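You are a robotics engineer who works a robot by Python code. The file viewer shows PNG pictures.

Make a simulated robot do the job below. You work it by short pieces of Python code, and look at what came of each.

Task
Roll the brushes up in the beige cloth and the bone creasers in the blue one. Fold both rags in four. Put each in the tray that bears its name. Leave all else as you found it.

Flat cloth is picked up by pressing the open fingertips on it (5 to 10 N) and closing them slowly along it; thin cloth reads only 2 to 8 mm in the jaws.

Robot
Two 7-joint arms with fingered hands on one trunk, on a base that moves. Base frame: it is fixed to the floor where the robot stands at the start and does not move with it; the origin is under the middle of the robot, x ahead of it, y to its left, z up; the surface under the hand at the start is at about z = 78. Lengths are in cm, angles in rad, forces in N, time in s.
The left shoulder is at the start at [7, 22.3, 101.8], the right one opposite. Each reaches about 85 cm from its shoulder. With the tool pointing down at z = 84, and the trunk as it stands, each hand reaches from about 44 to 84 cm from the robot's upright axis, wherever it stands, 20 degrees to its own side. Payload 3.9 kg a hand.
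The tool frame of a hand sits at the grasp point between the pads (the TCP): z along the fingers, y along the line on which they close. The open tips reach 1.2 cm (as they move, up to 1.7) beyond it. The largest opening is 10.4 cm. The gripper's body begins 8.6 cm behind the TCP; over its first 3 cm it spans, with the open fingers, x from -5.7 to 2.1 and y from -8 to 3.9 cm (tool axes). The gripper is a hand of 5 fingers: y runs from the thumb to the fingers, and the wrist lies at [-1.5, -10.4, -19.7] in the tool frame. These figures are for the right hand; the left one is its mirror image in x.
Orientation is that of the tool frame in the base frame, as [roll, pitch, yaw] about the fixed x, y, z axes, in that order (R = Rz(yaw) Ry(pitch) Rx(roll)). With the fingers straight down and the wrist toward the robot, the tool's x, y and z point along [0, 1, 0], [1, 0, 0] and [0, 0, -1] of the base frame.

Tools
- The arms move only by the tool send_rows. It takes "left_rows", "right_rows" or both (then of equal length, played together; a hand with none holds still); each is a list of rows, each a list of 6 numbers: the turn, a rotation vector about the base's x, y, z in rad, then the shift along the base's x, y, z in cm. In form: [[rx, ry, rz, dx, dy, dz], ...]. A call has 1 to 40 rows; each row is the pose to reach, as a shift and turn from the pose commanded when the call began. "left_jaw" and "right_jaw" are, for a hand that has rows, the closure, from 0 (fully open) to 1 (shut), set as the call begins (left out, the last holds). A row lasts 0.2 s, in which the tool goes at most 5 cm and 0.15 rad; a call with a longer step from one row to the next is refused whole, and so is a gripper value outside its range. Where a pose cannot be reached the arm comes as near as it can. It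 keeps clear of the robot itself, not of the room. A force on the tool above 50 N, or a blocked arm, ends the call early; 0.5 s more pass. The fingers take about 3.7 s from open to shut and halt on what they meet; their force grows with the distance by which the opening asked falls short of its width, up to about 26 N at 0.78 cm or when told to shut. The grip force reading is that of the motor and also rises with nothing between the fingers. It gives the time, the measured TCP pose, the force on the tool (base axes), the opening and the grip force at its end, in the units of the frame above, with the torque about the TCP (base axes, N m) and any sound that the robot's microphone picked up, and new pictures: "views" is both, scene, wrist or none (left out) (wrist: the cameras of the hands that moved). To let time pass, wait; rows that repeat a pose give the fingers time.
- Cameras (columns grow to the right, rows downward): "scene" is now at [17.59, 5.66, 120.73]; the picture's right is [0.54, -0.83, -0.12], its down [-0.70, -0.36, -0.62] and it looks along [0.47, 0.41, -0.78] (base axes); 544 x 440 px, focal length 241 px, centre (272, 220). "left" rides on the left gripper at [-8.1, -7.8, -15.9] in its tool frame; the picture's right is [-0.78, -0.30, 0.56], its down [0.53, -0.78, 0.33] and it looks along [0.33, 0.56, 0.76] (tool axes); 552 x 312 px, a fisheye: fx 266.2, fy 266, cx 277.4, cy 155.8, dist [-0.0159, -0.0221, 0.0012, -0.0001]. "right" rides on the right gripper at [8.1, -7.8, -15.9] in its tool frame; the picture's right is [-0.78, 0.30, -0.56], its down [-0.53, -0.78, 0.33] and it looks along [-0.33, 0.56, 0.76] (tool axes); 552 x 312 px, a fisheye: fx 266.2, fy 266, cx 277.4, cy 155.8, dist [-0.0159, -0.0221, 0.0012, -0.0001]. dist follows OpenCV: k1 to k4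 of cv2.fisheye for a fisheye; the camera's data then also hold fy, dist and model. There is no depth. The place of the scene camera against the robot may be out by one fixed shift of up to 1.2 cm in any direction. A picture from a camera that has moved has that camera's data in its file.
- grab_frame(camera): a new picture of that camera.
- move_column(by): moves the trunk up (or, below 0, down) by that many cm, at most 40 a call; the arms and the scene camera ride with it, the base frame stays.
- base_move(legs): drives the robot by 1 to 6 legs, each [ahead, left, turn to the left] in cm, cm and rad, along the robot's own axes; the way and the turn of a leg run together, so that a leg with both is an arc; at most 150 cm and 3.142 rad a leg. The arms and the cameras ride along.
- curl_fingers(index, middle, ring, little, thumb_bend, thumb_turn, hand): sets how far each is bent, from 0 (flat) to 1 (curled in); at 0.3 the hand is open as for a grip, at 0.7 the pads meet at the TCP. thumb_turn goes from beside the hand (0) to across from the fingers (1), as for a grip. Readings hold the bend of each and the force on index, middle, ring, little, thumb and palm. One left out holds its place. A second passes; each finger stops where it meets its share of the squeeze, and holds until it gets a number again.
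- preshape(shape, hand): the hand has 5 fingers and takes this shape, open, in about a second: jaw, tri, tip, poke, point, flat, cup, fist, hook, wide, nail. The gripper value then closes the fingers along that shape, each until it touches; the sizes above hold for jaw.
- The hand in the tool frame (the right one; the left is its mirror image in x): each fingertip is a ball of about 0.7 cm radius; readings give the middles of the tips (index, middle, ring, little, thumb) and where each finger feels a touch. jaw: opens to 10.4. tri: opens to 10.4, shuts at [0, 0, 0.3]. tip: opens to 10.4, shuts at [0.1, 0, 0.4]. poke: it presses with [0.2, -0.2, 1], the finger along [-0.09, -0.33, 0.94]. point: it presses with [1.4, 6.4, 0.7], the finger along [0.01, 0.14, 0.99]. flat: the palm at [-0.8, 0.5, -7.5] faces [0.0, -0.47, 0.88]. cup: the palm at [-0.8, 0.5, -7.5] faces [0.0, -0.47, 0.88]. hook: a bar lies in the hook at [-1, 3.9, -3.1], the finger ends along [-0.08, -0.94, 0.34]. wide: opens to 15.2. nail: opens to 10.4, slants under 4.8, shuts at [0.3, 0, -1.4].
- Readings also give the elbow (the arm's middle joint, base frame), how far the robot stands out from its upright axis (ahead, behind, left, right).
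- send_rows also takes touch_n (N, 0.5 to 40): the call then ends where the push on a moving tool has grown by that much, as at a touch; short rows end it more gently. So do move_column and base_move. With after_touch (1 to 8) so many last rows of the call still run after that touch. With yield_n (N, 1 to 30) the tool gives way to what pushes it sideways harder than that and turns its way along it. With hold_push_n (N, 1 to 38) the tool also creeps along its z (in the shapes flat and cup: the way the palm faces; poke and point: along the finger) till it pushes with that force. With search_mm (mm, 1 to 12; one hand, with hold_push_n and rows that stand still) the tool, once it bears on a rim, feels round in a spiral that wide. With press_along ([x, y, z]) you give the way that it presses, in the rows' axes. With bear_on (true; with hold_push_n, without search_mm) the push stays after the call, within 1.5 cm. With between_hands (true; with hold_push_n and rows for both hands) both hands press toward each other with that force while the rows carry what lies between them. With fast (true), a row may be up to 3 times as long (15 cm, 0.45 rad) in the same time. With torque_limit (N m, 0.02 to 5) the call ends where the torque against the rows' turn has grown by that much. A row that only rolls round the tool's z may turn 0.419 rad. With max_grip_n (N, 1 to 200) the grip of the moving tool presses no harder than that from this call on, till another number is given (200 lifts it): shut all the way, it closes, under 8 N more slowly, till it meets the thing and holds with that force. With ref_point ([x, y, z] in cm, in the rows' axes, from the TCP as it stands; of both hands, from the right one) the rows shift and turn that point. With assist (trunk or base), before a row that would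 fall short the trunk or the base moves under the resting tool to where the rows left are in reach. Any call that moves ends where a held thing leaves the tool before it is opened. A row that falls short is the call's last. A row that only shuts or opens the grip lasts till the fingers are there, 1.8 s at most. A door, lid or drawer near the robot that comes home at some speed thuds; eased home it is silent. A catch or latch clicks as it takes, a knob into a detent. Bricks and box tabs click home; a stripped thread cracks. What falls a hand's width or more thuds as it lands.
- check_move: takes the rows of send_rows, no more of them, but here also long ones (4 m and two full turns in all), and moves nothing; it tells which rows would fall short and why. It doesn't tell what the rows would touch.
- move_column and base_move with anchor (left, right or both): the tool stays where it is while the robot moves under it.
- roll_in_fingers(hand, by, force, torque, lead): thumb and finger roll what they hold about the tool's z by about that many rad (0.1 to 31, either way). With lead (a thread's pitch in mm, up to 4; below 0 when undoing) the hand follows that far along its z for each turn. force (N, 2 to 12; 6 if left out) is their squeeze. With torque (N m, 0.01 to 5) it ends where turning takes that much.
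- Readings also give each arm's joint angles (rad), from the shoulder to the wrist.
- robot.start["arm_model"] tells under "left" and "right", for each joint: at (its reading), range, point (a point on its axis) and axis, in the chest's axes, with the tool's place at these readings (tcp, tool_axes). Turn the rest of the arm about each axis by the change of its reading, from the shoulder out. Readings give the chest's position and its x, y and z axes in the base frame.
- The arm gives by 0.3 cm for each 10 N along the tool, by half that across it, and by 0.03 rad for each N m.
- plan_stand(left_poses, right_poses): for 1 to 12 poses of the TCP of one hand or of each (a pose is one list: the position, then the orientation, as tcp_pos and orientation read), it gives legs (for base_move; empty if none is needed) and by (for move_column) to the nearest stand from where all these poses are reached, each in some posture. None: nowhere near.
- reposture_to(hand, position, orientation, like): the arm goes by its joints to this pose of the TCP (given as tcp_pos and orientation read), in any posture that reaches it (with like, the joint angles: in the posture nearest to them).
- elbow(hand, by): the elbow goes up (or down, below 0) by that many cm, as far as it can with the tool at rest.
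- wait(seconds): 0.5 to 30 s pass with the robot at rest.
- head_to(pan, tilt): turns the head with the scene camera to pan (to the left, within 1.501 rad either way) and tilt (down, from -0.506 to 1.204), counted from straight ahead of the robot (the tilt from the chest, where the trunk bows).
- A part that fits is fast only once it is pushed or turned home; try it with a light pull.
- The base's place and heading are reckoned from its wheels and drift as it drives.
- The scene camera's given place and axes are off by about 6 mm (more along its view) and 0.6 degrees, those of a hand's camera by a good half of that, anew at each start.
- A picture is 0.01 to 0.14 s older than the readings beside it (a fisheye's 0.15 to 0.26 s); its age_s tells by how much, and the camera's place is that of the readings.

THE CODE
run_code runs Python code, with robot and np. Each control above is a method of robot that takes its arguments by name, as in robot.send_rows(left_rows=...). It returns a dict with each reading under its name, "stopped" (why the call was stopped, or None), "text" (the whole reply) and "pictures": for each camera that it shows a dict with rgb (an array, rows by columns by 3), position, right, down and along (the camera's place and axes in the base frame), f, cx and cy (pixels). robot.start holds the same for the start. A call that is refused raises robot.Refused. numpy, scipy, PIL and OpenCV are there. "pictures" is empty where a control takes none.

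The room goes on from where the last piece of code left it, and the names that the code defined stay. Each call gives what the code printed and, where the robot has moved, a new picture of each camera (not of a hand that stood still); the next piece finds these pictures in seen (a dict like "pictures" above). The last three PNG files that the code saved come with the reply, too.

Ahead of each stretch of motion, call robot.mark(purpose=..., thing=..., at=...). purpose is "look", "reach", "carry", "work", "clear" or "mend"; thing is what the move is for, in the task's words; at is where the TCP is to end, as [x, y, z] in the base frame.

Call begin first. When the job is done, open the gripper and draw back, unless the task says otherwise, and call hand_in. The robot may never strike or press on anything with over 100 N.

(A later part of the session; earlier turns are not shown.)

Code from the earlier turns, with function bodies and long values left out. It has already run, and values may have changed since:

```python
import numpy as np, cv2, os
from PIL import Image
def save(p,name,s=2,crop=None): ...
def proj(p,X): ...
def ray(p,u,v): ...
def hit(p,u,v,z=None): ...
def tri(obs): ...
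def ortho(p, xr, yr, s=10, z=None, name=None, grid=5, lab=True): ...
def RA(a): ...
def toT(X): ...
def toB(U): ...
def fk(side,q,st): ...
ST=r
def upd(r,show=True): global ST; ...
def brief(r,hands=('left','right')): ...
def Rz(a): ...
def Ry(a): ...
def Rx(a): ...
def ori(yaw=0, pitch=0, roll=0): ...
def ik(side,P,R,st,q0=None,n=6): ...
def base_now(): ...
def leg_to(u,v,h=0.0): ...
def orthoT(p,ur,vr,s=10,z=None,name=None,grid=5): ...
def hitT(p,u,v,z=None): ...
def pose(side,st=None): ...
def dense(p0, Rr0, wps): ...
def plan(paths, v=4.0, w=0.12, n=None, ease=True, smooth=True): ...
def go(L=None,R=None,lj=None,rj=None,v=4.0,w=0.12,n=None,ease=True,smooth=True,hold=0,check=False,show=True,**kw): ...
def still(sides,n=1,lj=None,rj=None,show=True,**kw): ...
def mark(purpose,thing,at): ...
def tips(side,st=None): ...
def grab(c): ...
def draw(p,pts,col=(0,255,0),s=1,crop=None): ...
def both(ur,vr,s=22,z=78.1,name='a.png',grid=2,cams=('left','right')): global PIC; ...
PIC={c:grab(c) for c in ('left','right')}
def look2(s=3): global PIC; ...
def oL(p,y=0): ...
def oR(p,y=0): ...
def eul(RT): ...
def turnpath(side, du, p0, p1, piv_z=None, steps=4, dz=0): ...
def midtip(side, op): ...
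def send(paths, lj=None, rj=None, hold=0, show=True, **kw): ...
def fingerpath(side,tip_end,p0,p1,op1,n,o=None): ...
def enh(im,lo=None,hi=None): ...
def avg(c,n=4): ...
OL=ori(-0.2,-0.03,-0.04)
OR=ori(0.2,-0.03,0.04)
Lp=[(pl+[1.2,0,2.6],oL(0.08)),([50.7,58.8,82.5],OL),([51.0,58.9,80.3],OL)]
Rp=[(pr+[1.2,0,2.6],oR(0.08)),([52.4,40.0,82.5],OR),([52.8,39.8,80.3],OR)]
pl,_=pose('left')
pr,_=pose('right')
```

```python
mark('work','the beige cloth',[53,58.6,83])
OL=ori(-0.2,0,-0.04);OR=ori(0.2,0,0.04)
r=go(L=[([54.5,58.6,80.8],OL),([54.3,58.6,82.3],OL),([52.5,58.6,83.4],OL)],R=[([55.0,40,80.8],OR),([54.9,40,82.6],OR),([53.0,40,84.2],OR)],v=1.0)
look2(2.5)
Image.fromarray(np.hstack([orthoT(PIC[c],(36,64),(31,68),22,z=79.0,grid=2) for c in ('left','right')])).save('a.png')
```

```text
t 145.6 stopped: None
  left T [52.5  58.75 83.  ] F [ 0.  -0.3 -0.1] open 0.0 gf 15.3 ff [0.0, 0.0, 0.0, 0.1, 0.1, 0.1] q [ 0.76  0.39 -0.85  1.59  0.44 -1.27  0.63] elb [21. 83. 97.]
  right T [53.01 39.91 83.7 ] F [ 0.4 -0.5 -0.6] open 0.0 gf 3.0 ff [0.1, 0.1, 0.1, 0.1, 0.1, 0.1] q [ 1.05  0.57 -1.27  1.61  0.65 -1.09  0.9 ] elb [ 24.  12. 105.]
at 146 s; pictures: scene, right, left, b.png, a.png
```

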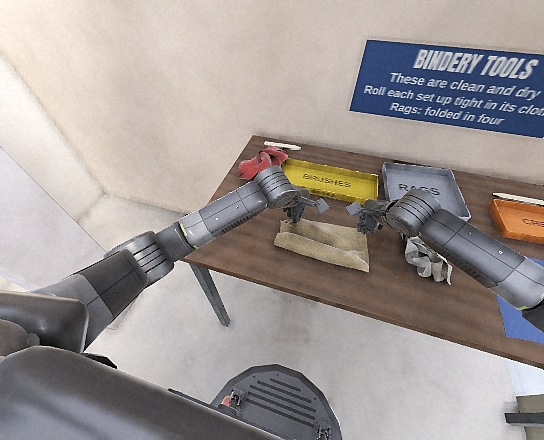

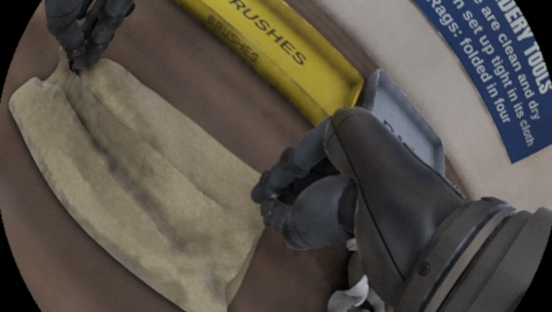

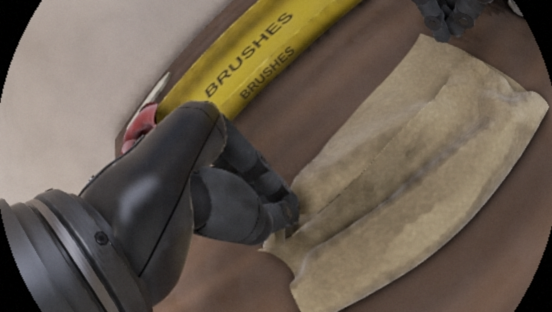

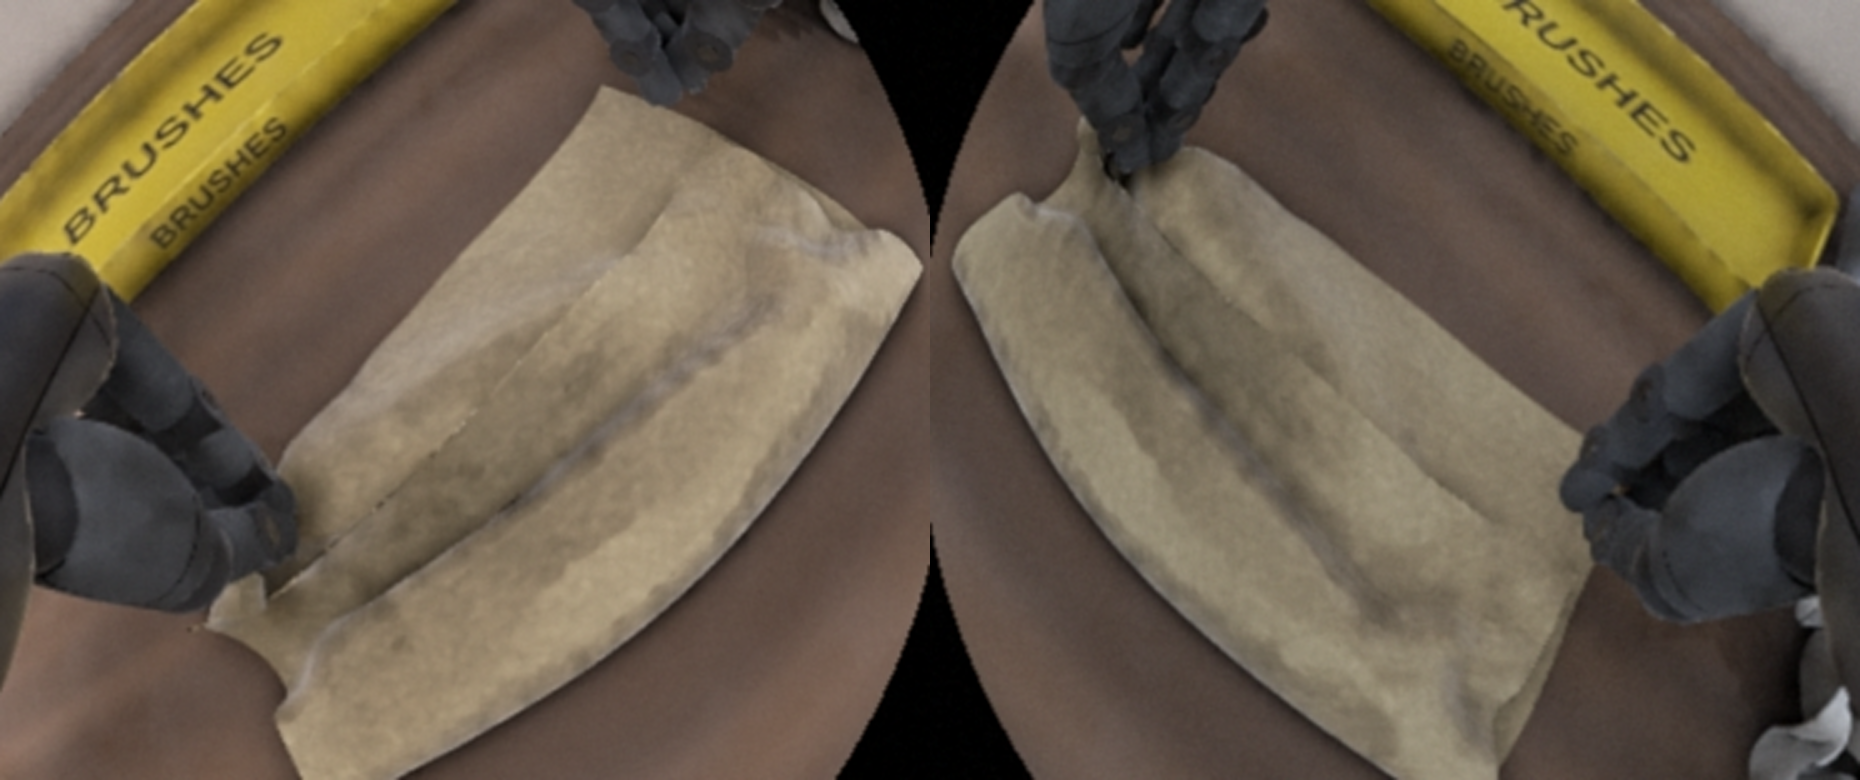

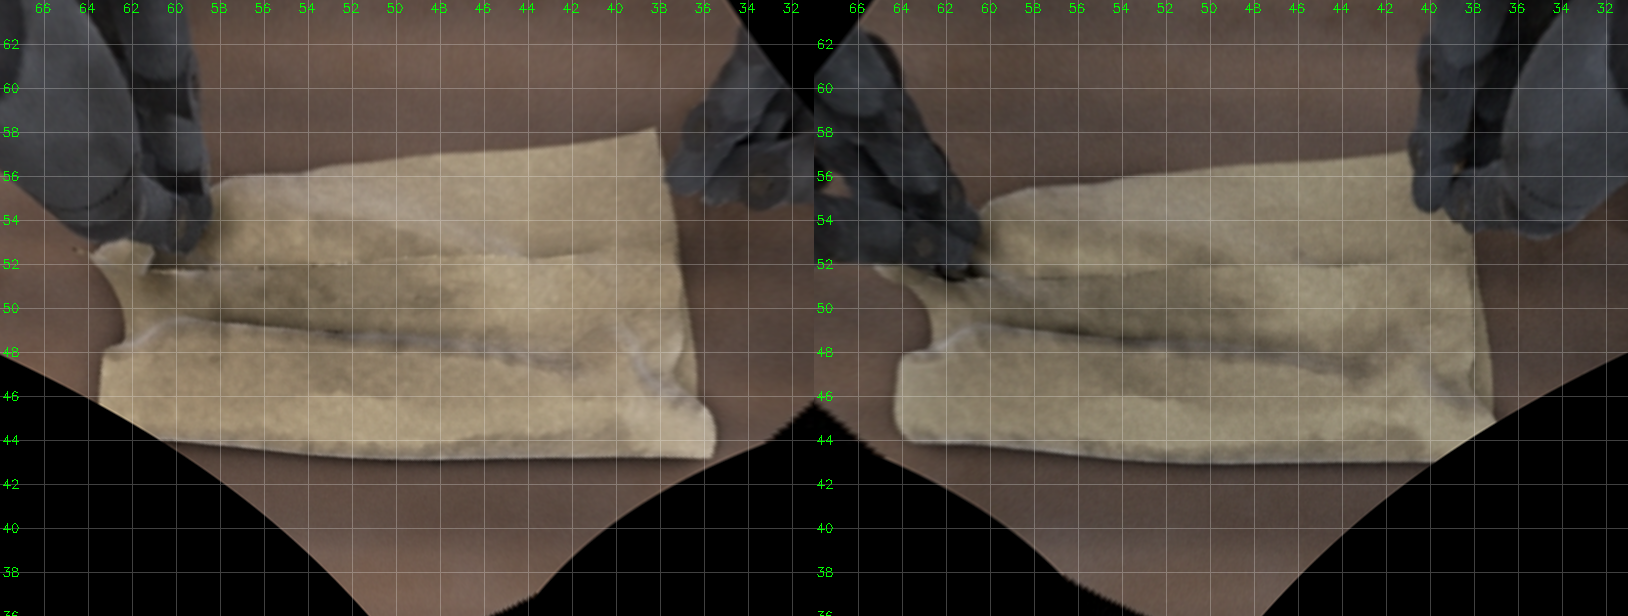

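```python
r=go(L=[([49.5,58.7,83.9],OL),([46.5,58.8,83.6],OL)],R=[([55.5,41,84.2],ori(0.15,0.15,0.1)),([57.5,42,84.0],ori(0.1,0.3,0.15))],v=1.0,rj=0.45)
look2(2.5)
Image.fromarray(np.vstack([np.hstack([orthoT(PIC[c],(38,64),(31,68),22,z=z,grid=2) for c in ('left','right')]) for z in (78.2,80.5)])).save('a.png')
save(grab('scene'),'c.png',8,(240,170,410,300))
```

```text
t 148.1 stopped: None
  left T [46.5  58.83 83.6 ] F [0.3 0.  0. ] open 0.0 gf 15.2 ff [0.0, 0.0, 0.0, 0.0, 0.1, 0.0] q [ 0.65  0.46 -0.84  1.85  0.39 -1.37  0.73] elb [18. 86. 95.]
  right T [57.49 42.01 84.03] F [ 0.2 -0.9 -0.1] open 5.78 gf 0.0 ff [0.0, 0.0, 0.0, 0.1, 0.0, 0.0] q [ 1.18  0.32 -1.2   1.07  1.02 -1.21  0.67] elb [ 29.  20. 107.]
at 148 s; pictures: scene, right, left, b.png, a.png, c.png
```

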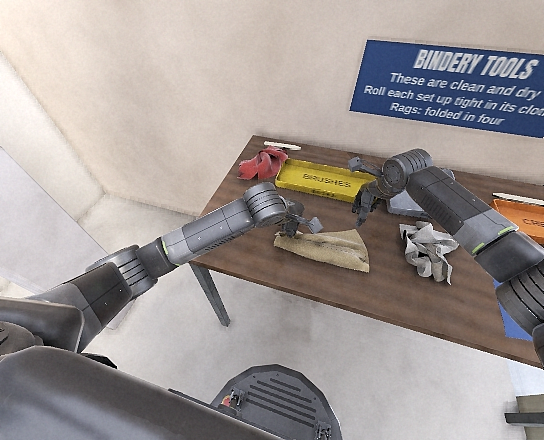

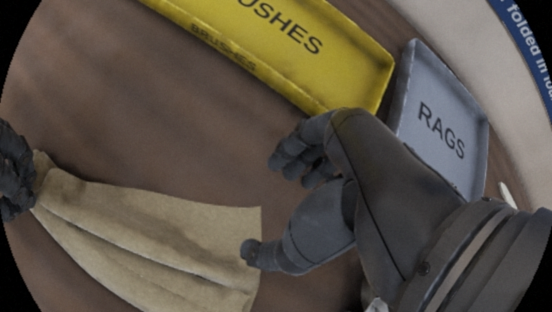

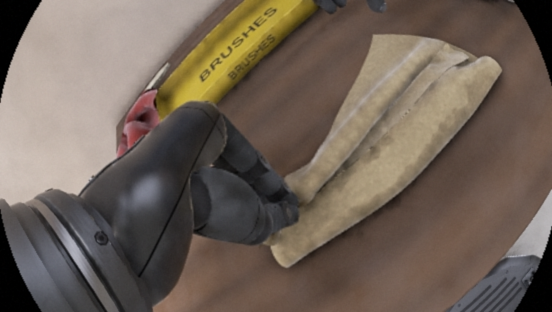

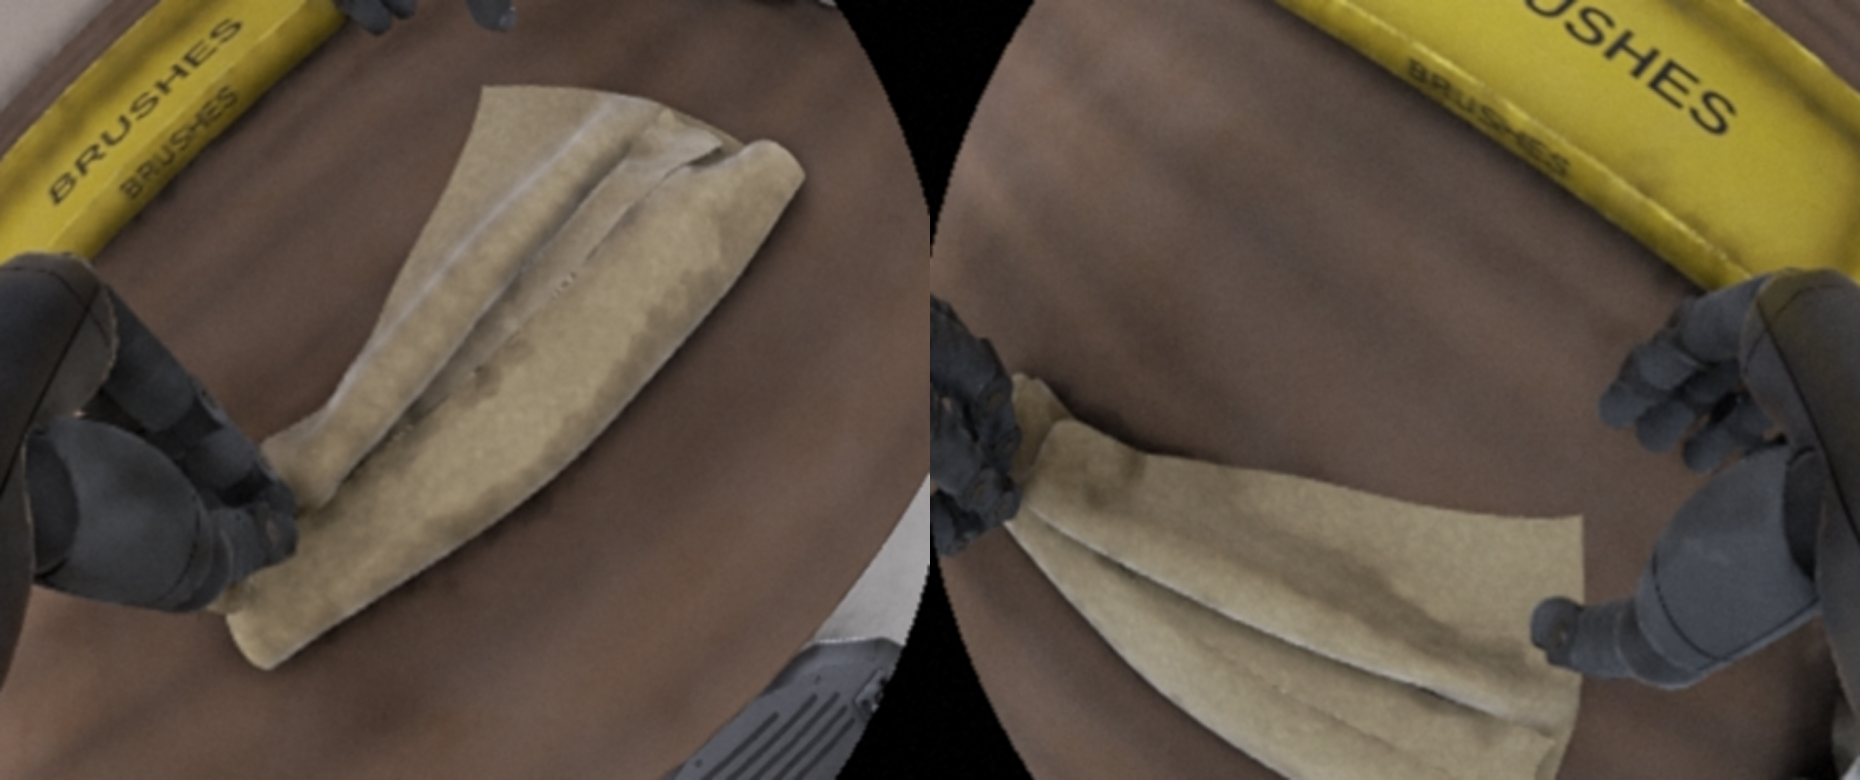

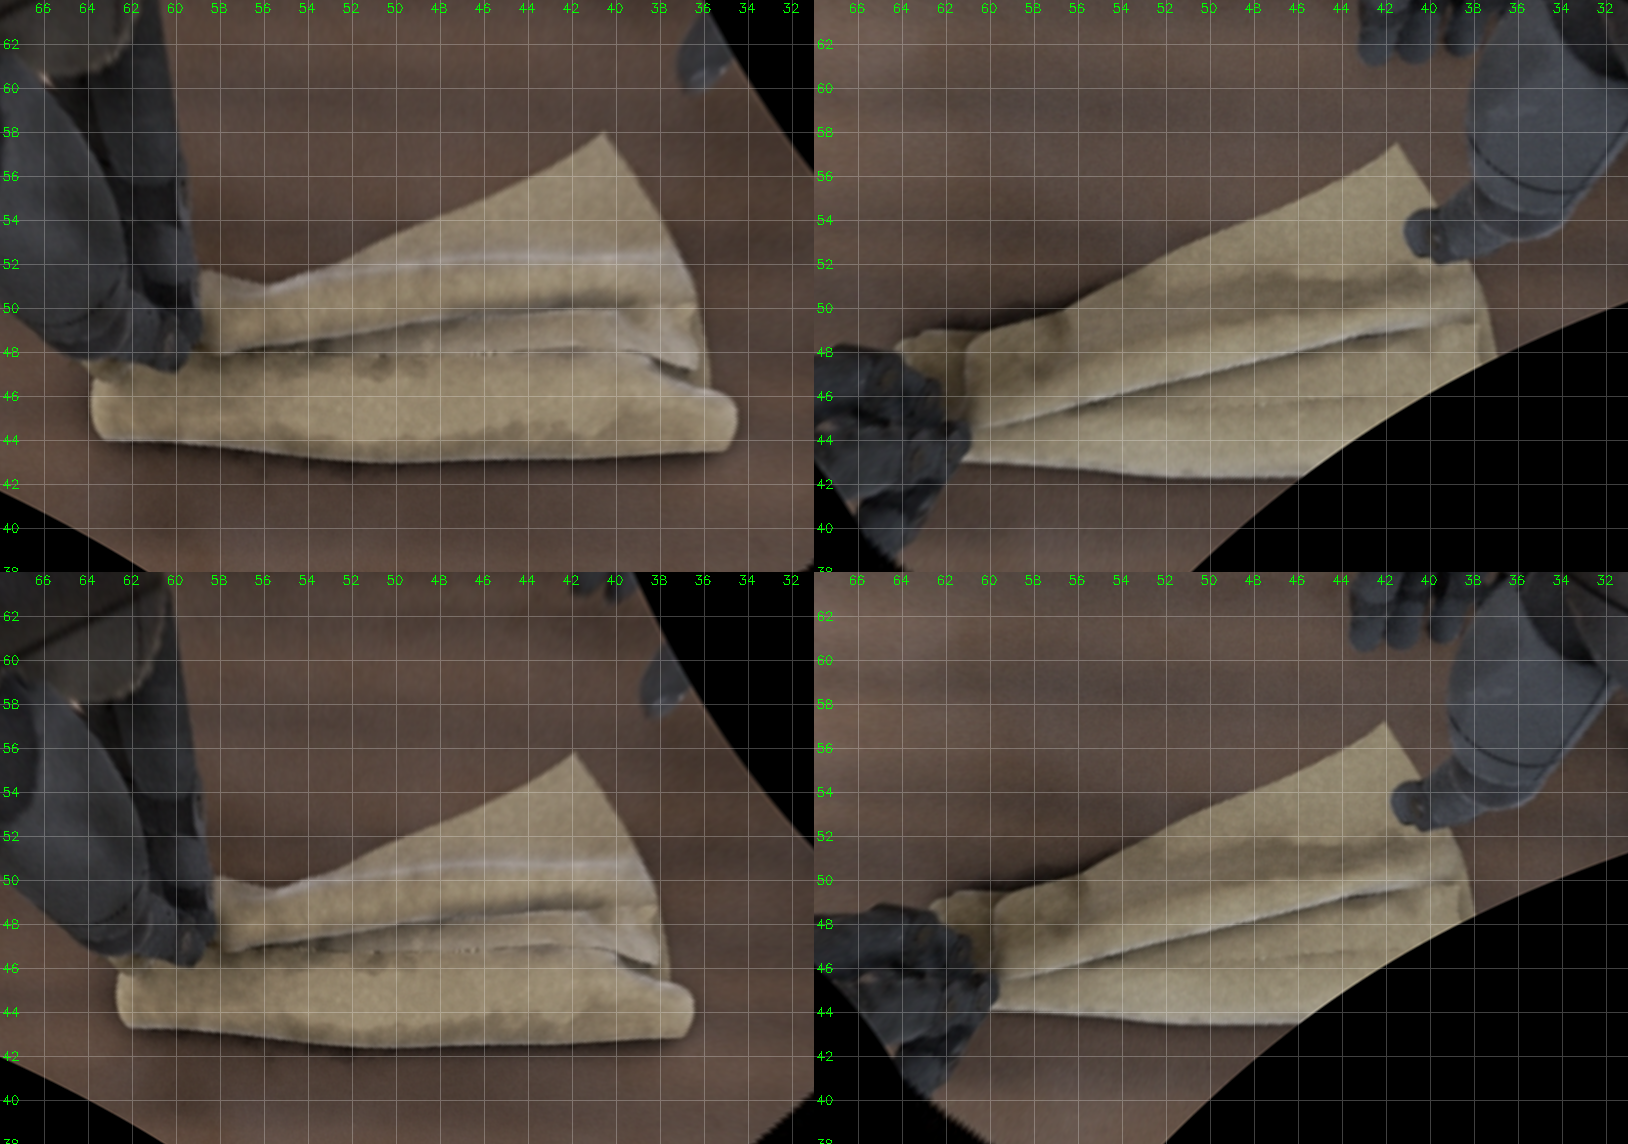

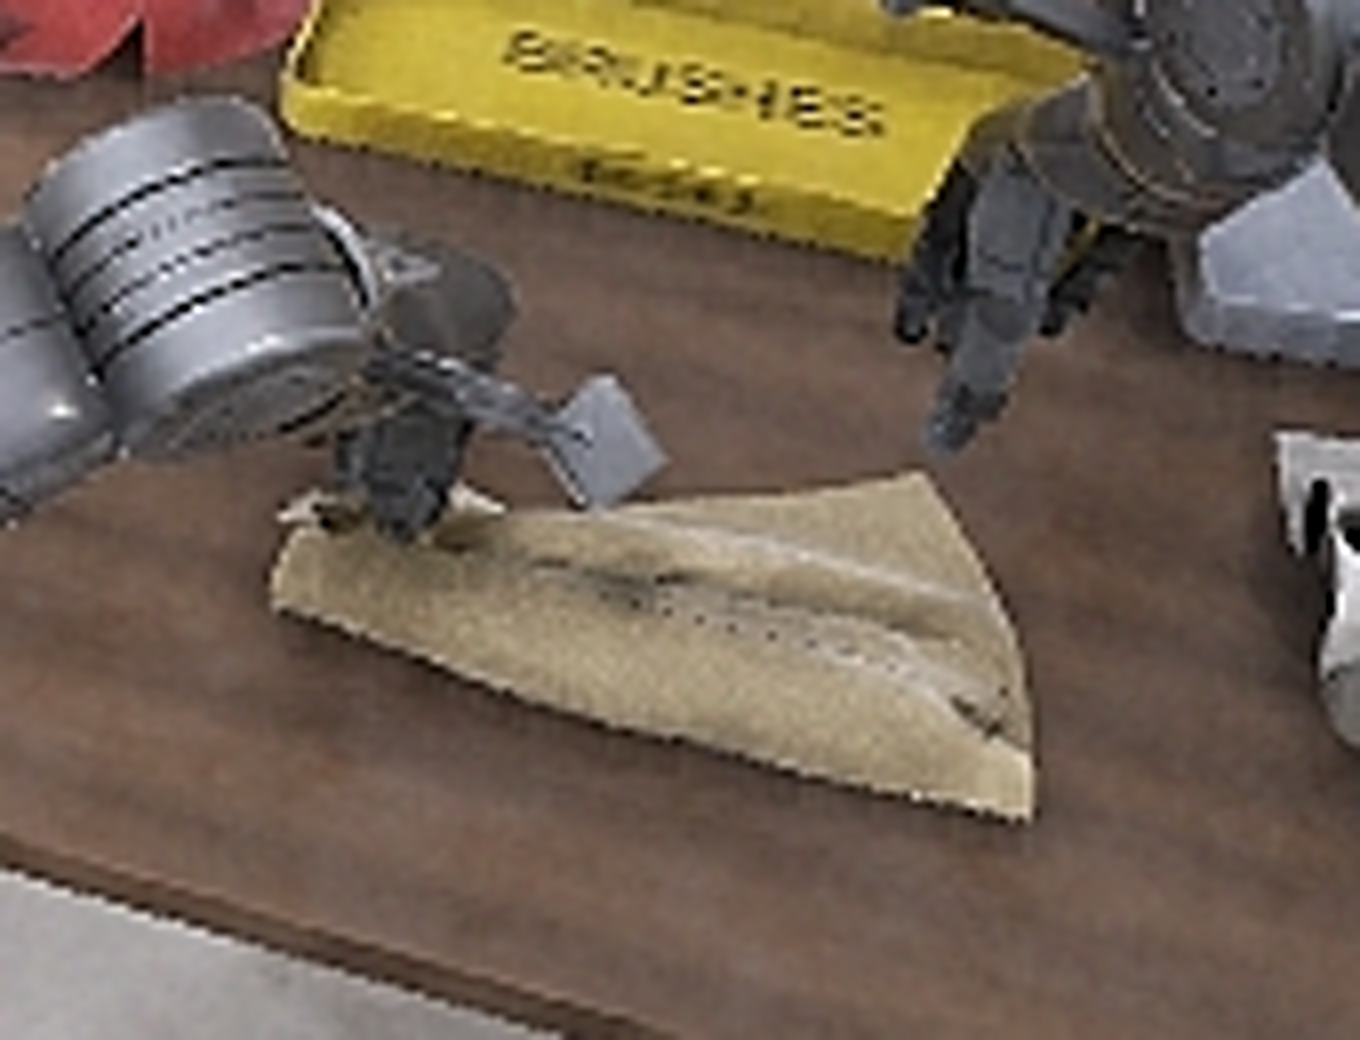

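```python
mark('mend','the beige cloth',[53.2,42.3,79.2])
OR=ori(0.0,-0.03,0.03)
r=go(R=[([54,42.3,82.5],OR),([53.1,42.3,80.0],OR)],v=[2,1],rj=0.6)
r=go(R=[([53.1,42.3,79.15],OR)],n=3,hold=3,hold_push_n=8)
print(tips('right').round(2))
pr,_=pose('right')
r=go(R=[(pr+[-0.3,0,0],None)],n=7,ease=False,hold=3,rj=1,max_grip_n=12,hold_push_n=8)
print(tips('right').round(2))
mark('work','the beige cloth',[47,40,84])
OR=ori(0.2,0,0.05)
r=go(R=[([52.3,42,81.8],ori(0.05,-0.02,0.04)),([50.3,41,83.6],ori(0.15,0,0.05))],v=0.9)
look2(2.5)
```

```text
t 150.0 stopped: None
  right T [53.07 42.3  79.97] F [ 0.3 -0.2 -0.1] open 4.19 gf 0.2 ff [0.0, 0.0, 0.0, 0.0, 0.1, 0.0] q [ 1.02  0.46 -1.36  1.54  0.46 -1.16  1.2 ] elb [ 25.  15. 103.]
t 151.5 stopped: None
  right T [53.24 42.36 79.31] F [-0.5 -0.6  8.7] open 4.16 gf 0.3 ff [0.1, 0.0, 0.1, 0.0, 1.8, 0.0] q [ 1.01  0.45 -1.36  1.51  0.44 -1.15  1.2 ] elb [ 25.  15. 102.]
[[56.03 43.02 79.01]
 [55.99 41.28 78.98]
 [56.1  39.69 79.33]
 [56.19 38.16 80.5 ]
 [50.38 42.34 78.94]]
t 155.7 stopped: None
  right T [53.04 42.5  79.18] F [1.3 0.8 9.4] open 0.0 gf 12.2 ff [0.0, 0.0, 0.1, 0.0, 0.1, 0.0] q [ 1.    0.45 -1.36  1.52  0.42 -1.15  1.21] elb [ 25.  15. 102.]
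[[52.93 43.24 78.89]
 [53.09 41.42 78.9 ]
 [53.02 39.73 79.1 ]
 [53.19 38.28 80.23]
 [52.56 42.37 78.94]]
t 157.8 stopped: None
  right T [50.11 40.73 83.09] F [ 0.6  0.1 -0.4] open 0.0 gf 2.8 ff [0.0, 0.0, 0.0, 0.0, 0.1, 0.1] q [ 1.04  0.59 -1.32  1.71  0.59 -1.15  1.05] elb [ 24.  11. 104.]
at 158 s; pictures: scene, right, b.png
```

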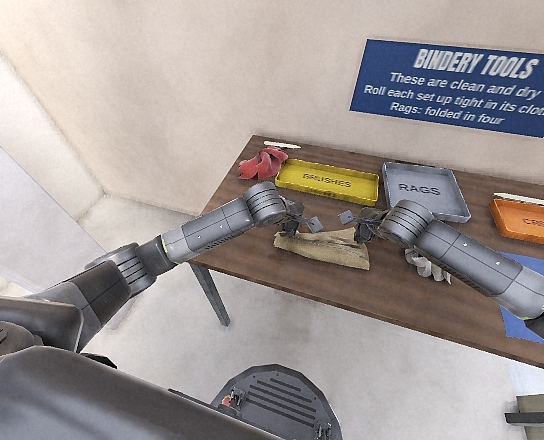

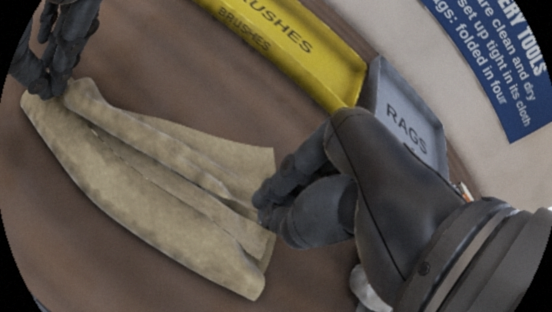

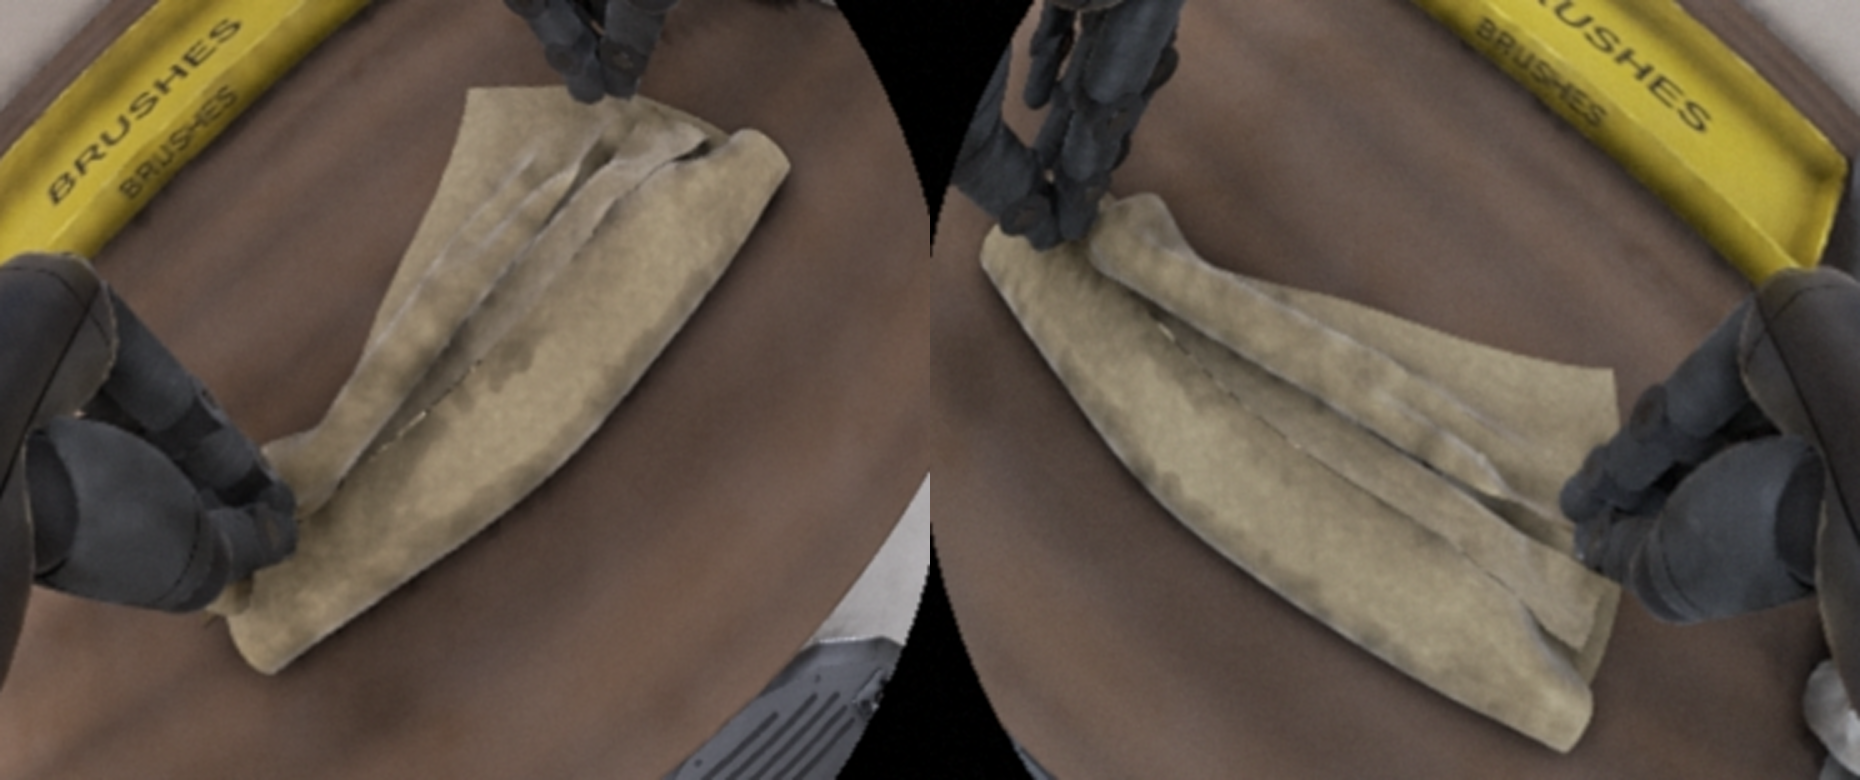

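```python
Image.fromarray(np.hstack([orthoT(PIC[c],(38,64),(31,68),24,z=78.2,grid=2) for c in ('left','right')])).save('a.png')
save(avg('right'),'c.png',7,(20,60,300,312))
print(ST['right_bend'],ST['right_fingertips'],ST['left_fingertips'])
```

```text
[0.71, 0.71, 0.71, 0.71, 0.7, 1.0] [[0.69, -0.02, 0.26], [-0.97, 0.36, 0.39], [-2.84, 0.32, -0.01], [-4.28, 0.57, -1.21], [-0.24, -0.64, 0.23]] [[-0.28, -0.21, 0.17], [1.07, 0.08, 0.38], [2.66, -0.14, 0.08], [4.35, 0.19, -1.18], [0.21, -0.85, 0.4]]
at 158 s; pictures: a.png, c.png
```

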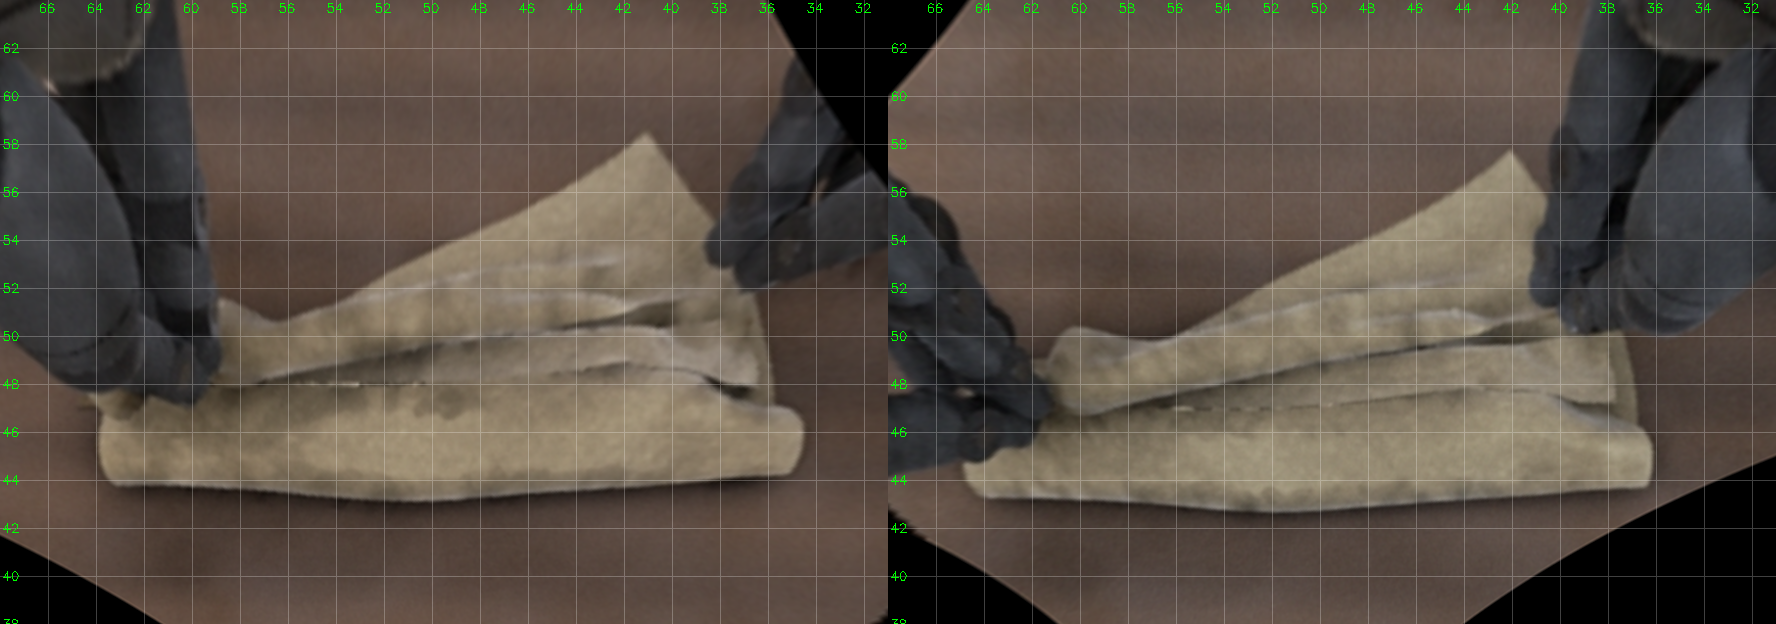

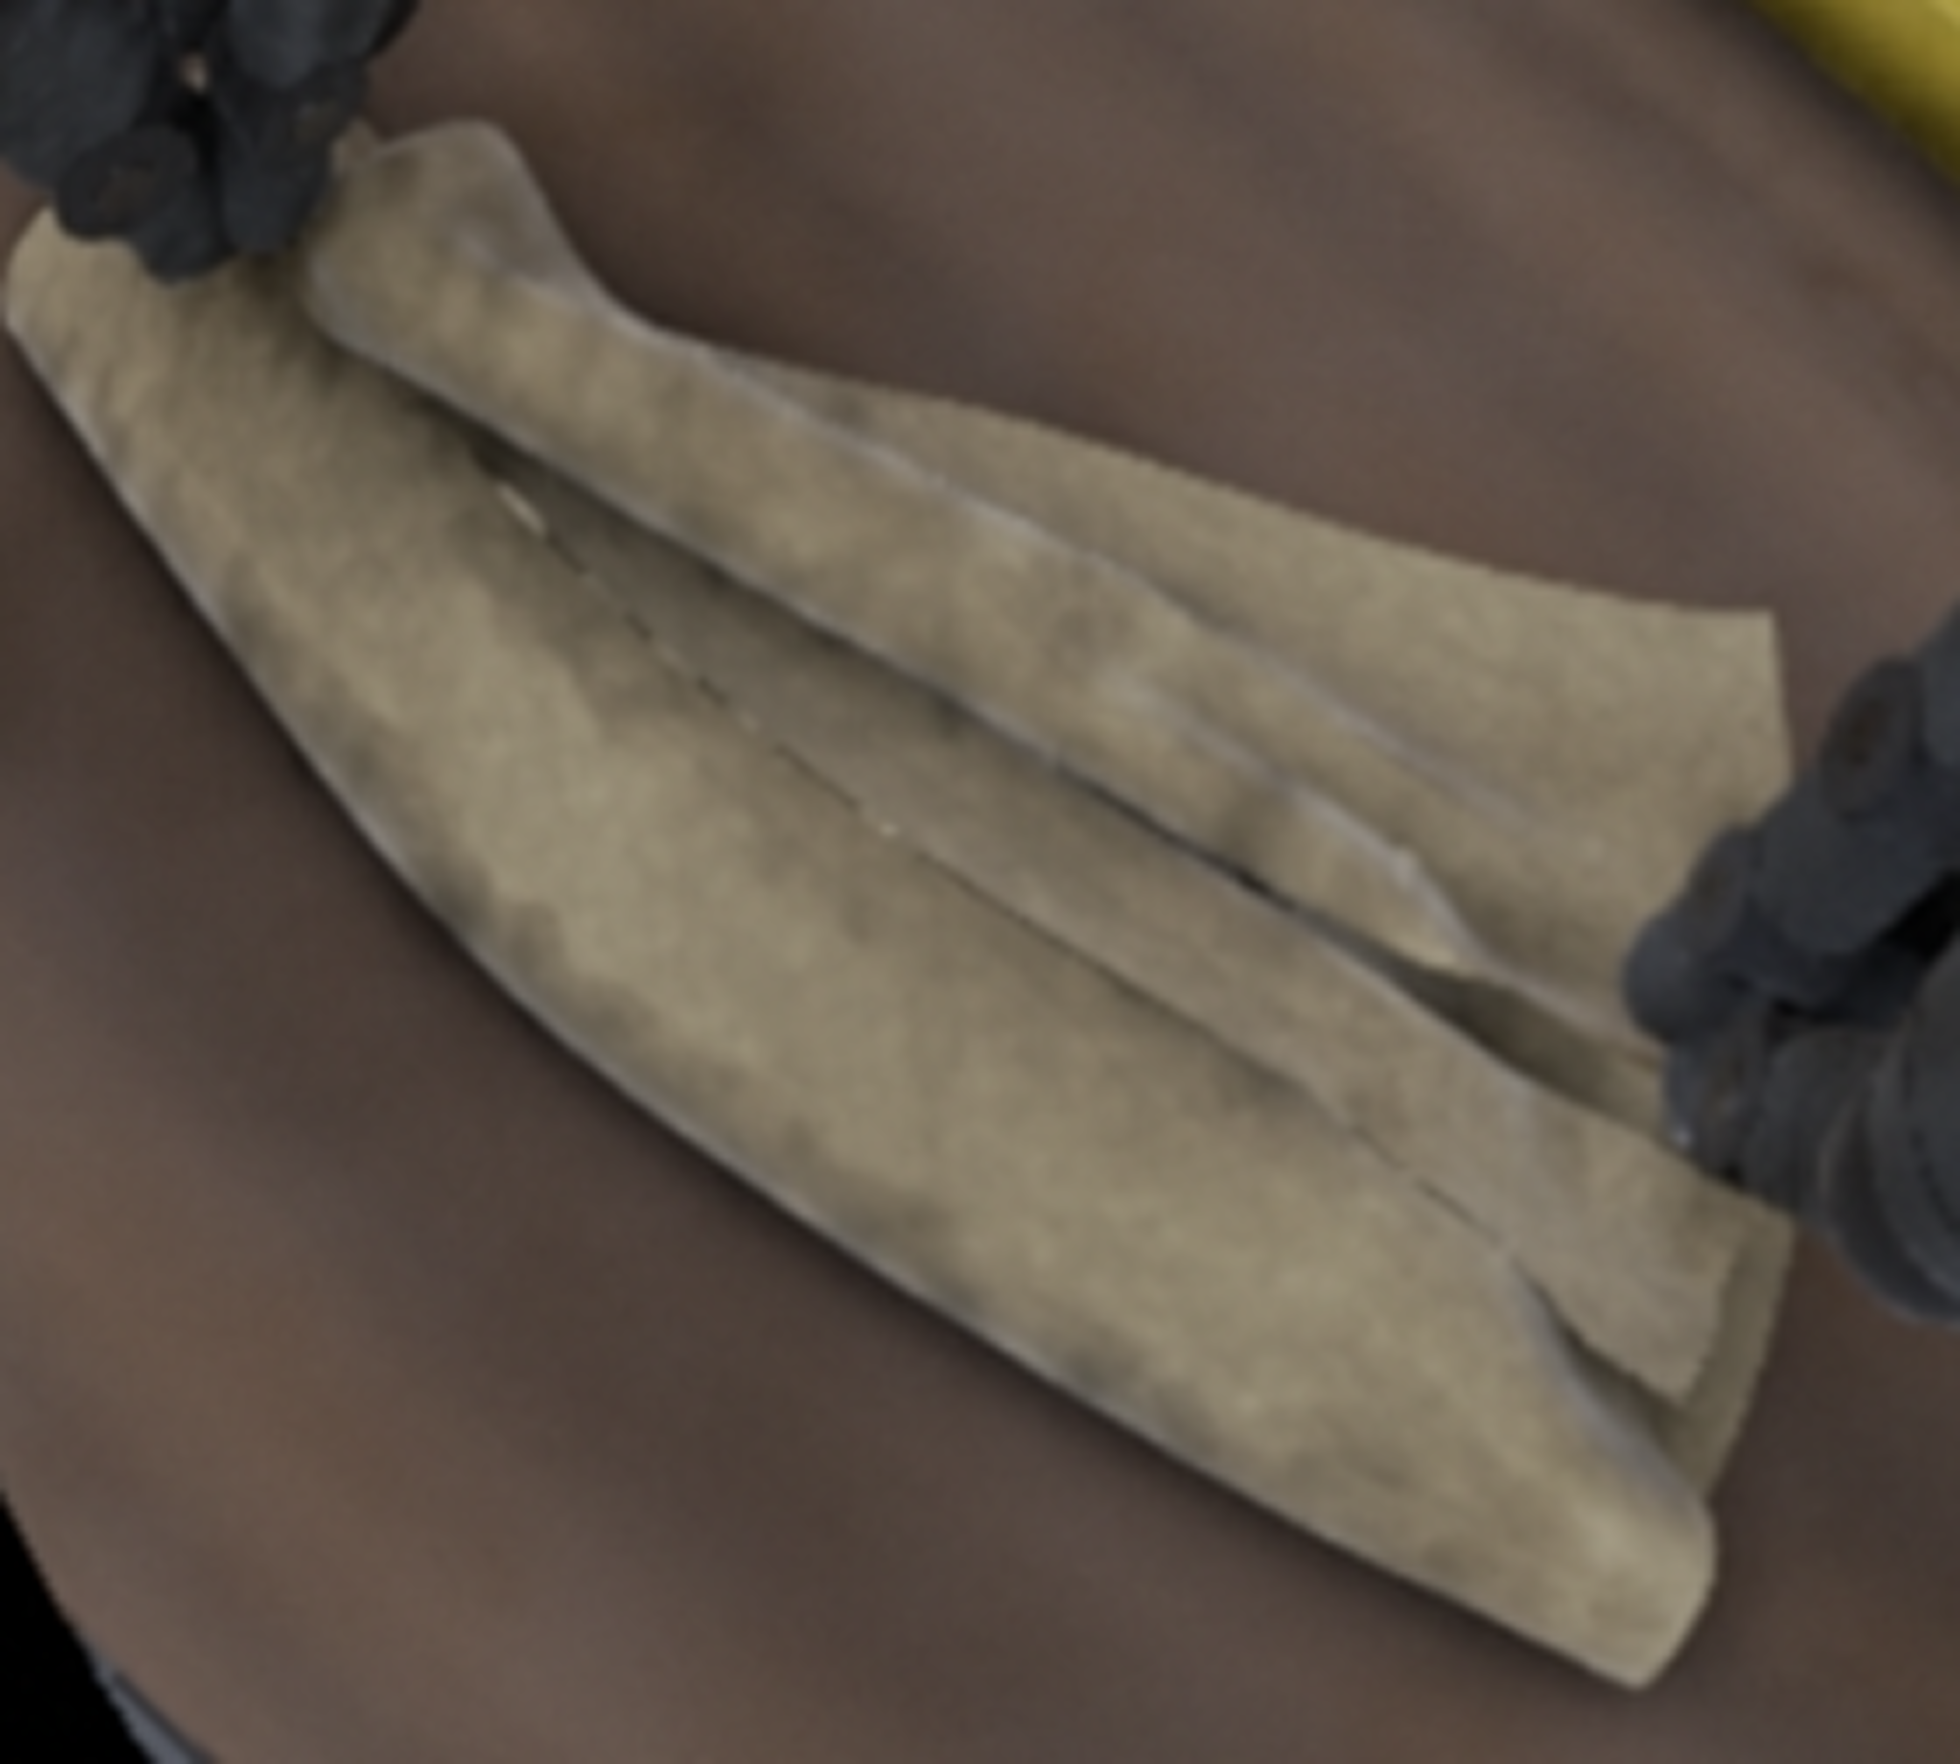

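```python
def wrench(side,st=None):
    st=st or ST; return toT(st[side+'_force']),toT(st[side+'_wrist_torque'])
def cop(side,w0):
    F,T=wrench(side);F=F-w0[0];T=T-w0[1];p,R=pose(side)
    Ft=R.T@F;Tt=R.T@T*100   # tool axes, N cm
    zc=1.1
    y=(Tt[0]+zc*Ft[1])/Ft[2]; x=-(Tt[1]-zc*Ft[0])/Ft[2]
    return x,y,F[2]
mark('mend','the beige cloth',[53.8,42.4,79.2])
OR=ori(0.0,-0.005,0.02)
r=go(R=[([53,42.2,82.3],OR),([53.9,42.4,80.0],OR)],v=[1.5,1],rj=0.64,hold=2)
W0={'right':wrench('right')}
r=go(R=[([53.9,42.4,79.15],OR)],n=3,hold=4,hold_push_n=9)
print(tips('right').round(2),cop('right',W0['right']),W0,wrench('right'))
look2(2.5)
```

```text
t 159.5 stopped: None
  right T [53.87 42.43 79.92] F [ 0.1 -0.   0.2] open 3.73 gf 0.0 ff [0.0, 0.0, 0.0, 0.0, 0.0, 0.1] q [ 1.03  0.44 -1.35  1.48  0.49 -1.16  1.16] elb [ 26.  16. 103.]
t 161.5 stopped: None
  right T [53.93 42.59 79.22] F [-0.6  0.1  7.1] open 3.8 gf 0.1 ff [0.1, 0.0, 0.0, 0.1, 0.1, 0.1] q [ 1.02  0.42 -1.35  1.46  0.48 -1.15  1.16] elb [ 26.  16. 103.]
[[56.54 43.28 78.89]
 [56.55 41.48 78.83]
 [56.48 39.87 79.18]
 [56.79 38.22 80.29]
 [51.2  42.55 78.89]] (np.float64(-0.3794693474877917), np.float64(-1.0153799422002774), np.float64(6.8999999999999995)) {'right': (array([ 0.09741204, -0.02260297,  0.2       ]), array([0.00678089, 0.02922361, 0.02      ]))} (array([-0.58447224,  0.13561784,  7.1       ]), array([-0.01636184,  0.10645323,  0.02      ]))
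at 162 s; pictures: scene, right, b.png
```

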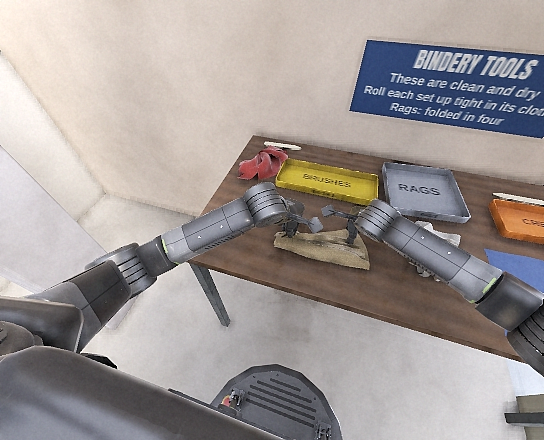

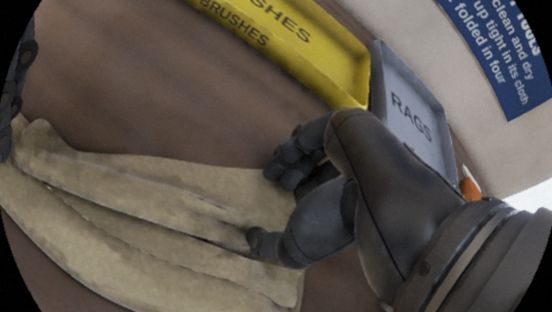

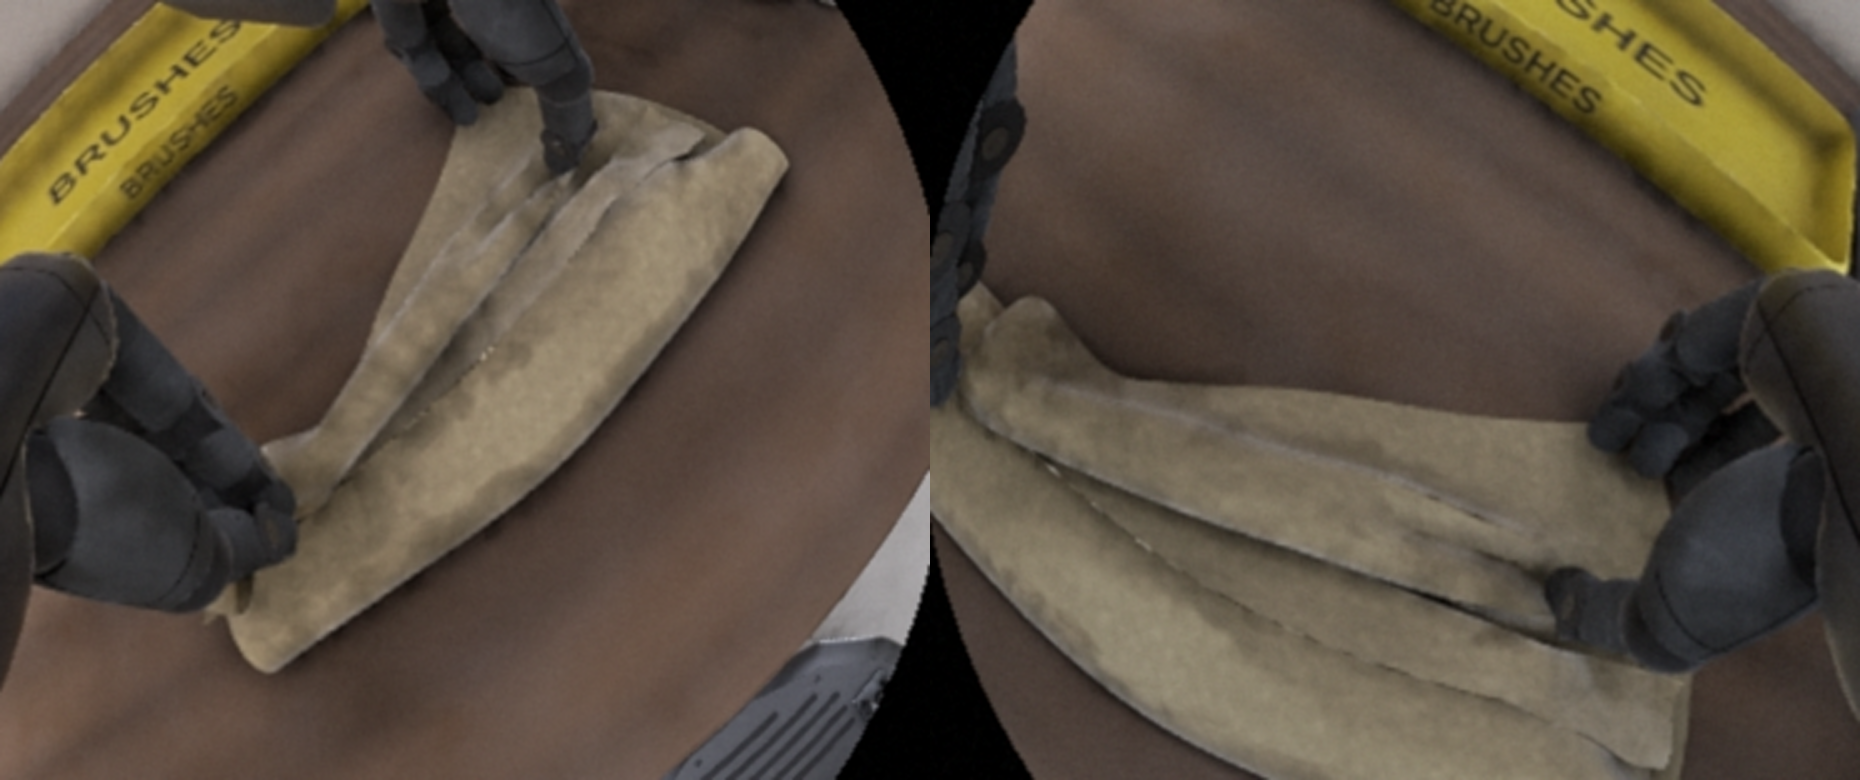

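```python
pr,_=pose('right')
r=go(R=[(pr+[-0.3,0,0],ori(0,0.003,0.02))],n=4,ease=False,hold=1,rj=0.84,max_grip_n=12,hold_push_n=9)
print(tips('right').round(2),cop('right',W0['right']))
look2(2.5)
```

```text
t 163.2 stopped: None
  right T [53.86 42.55 78.98] F [ 1.2 -1.2  7.6] open 1.45 gf 3.3 ff [0.1, 0.0, 0.0, 0.0, 0.0, 0.0] q [ 1.01  0.43 -1.35  1.46  0.45 -1.14  1.17] elb [ 26.  16. 102.]
[[54.68 43.22 78.74]
 [55.13 41.35 78.75]
 [54.92 39.81 78.86]
 [55.17 38.25 80.08]
 [53.42 42.7  78.99]] (np.float64(1.0543234302003792), np.float64(0.7255837984817122), np.float64(7.3999999999999995))
at 163 s; pictures: scene, right, b.png
```

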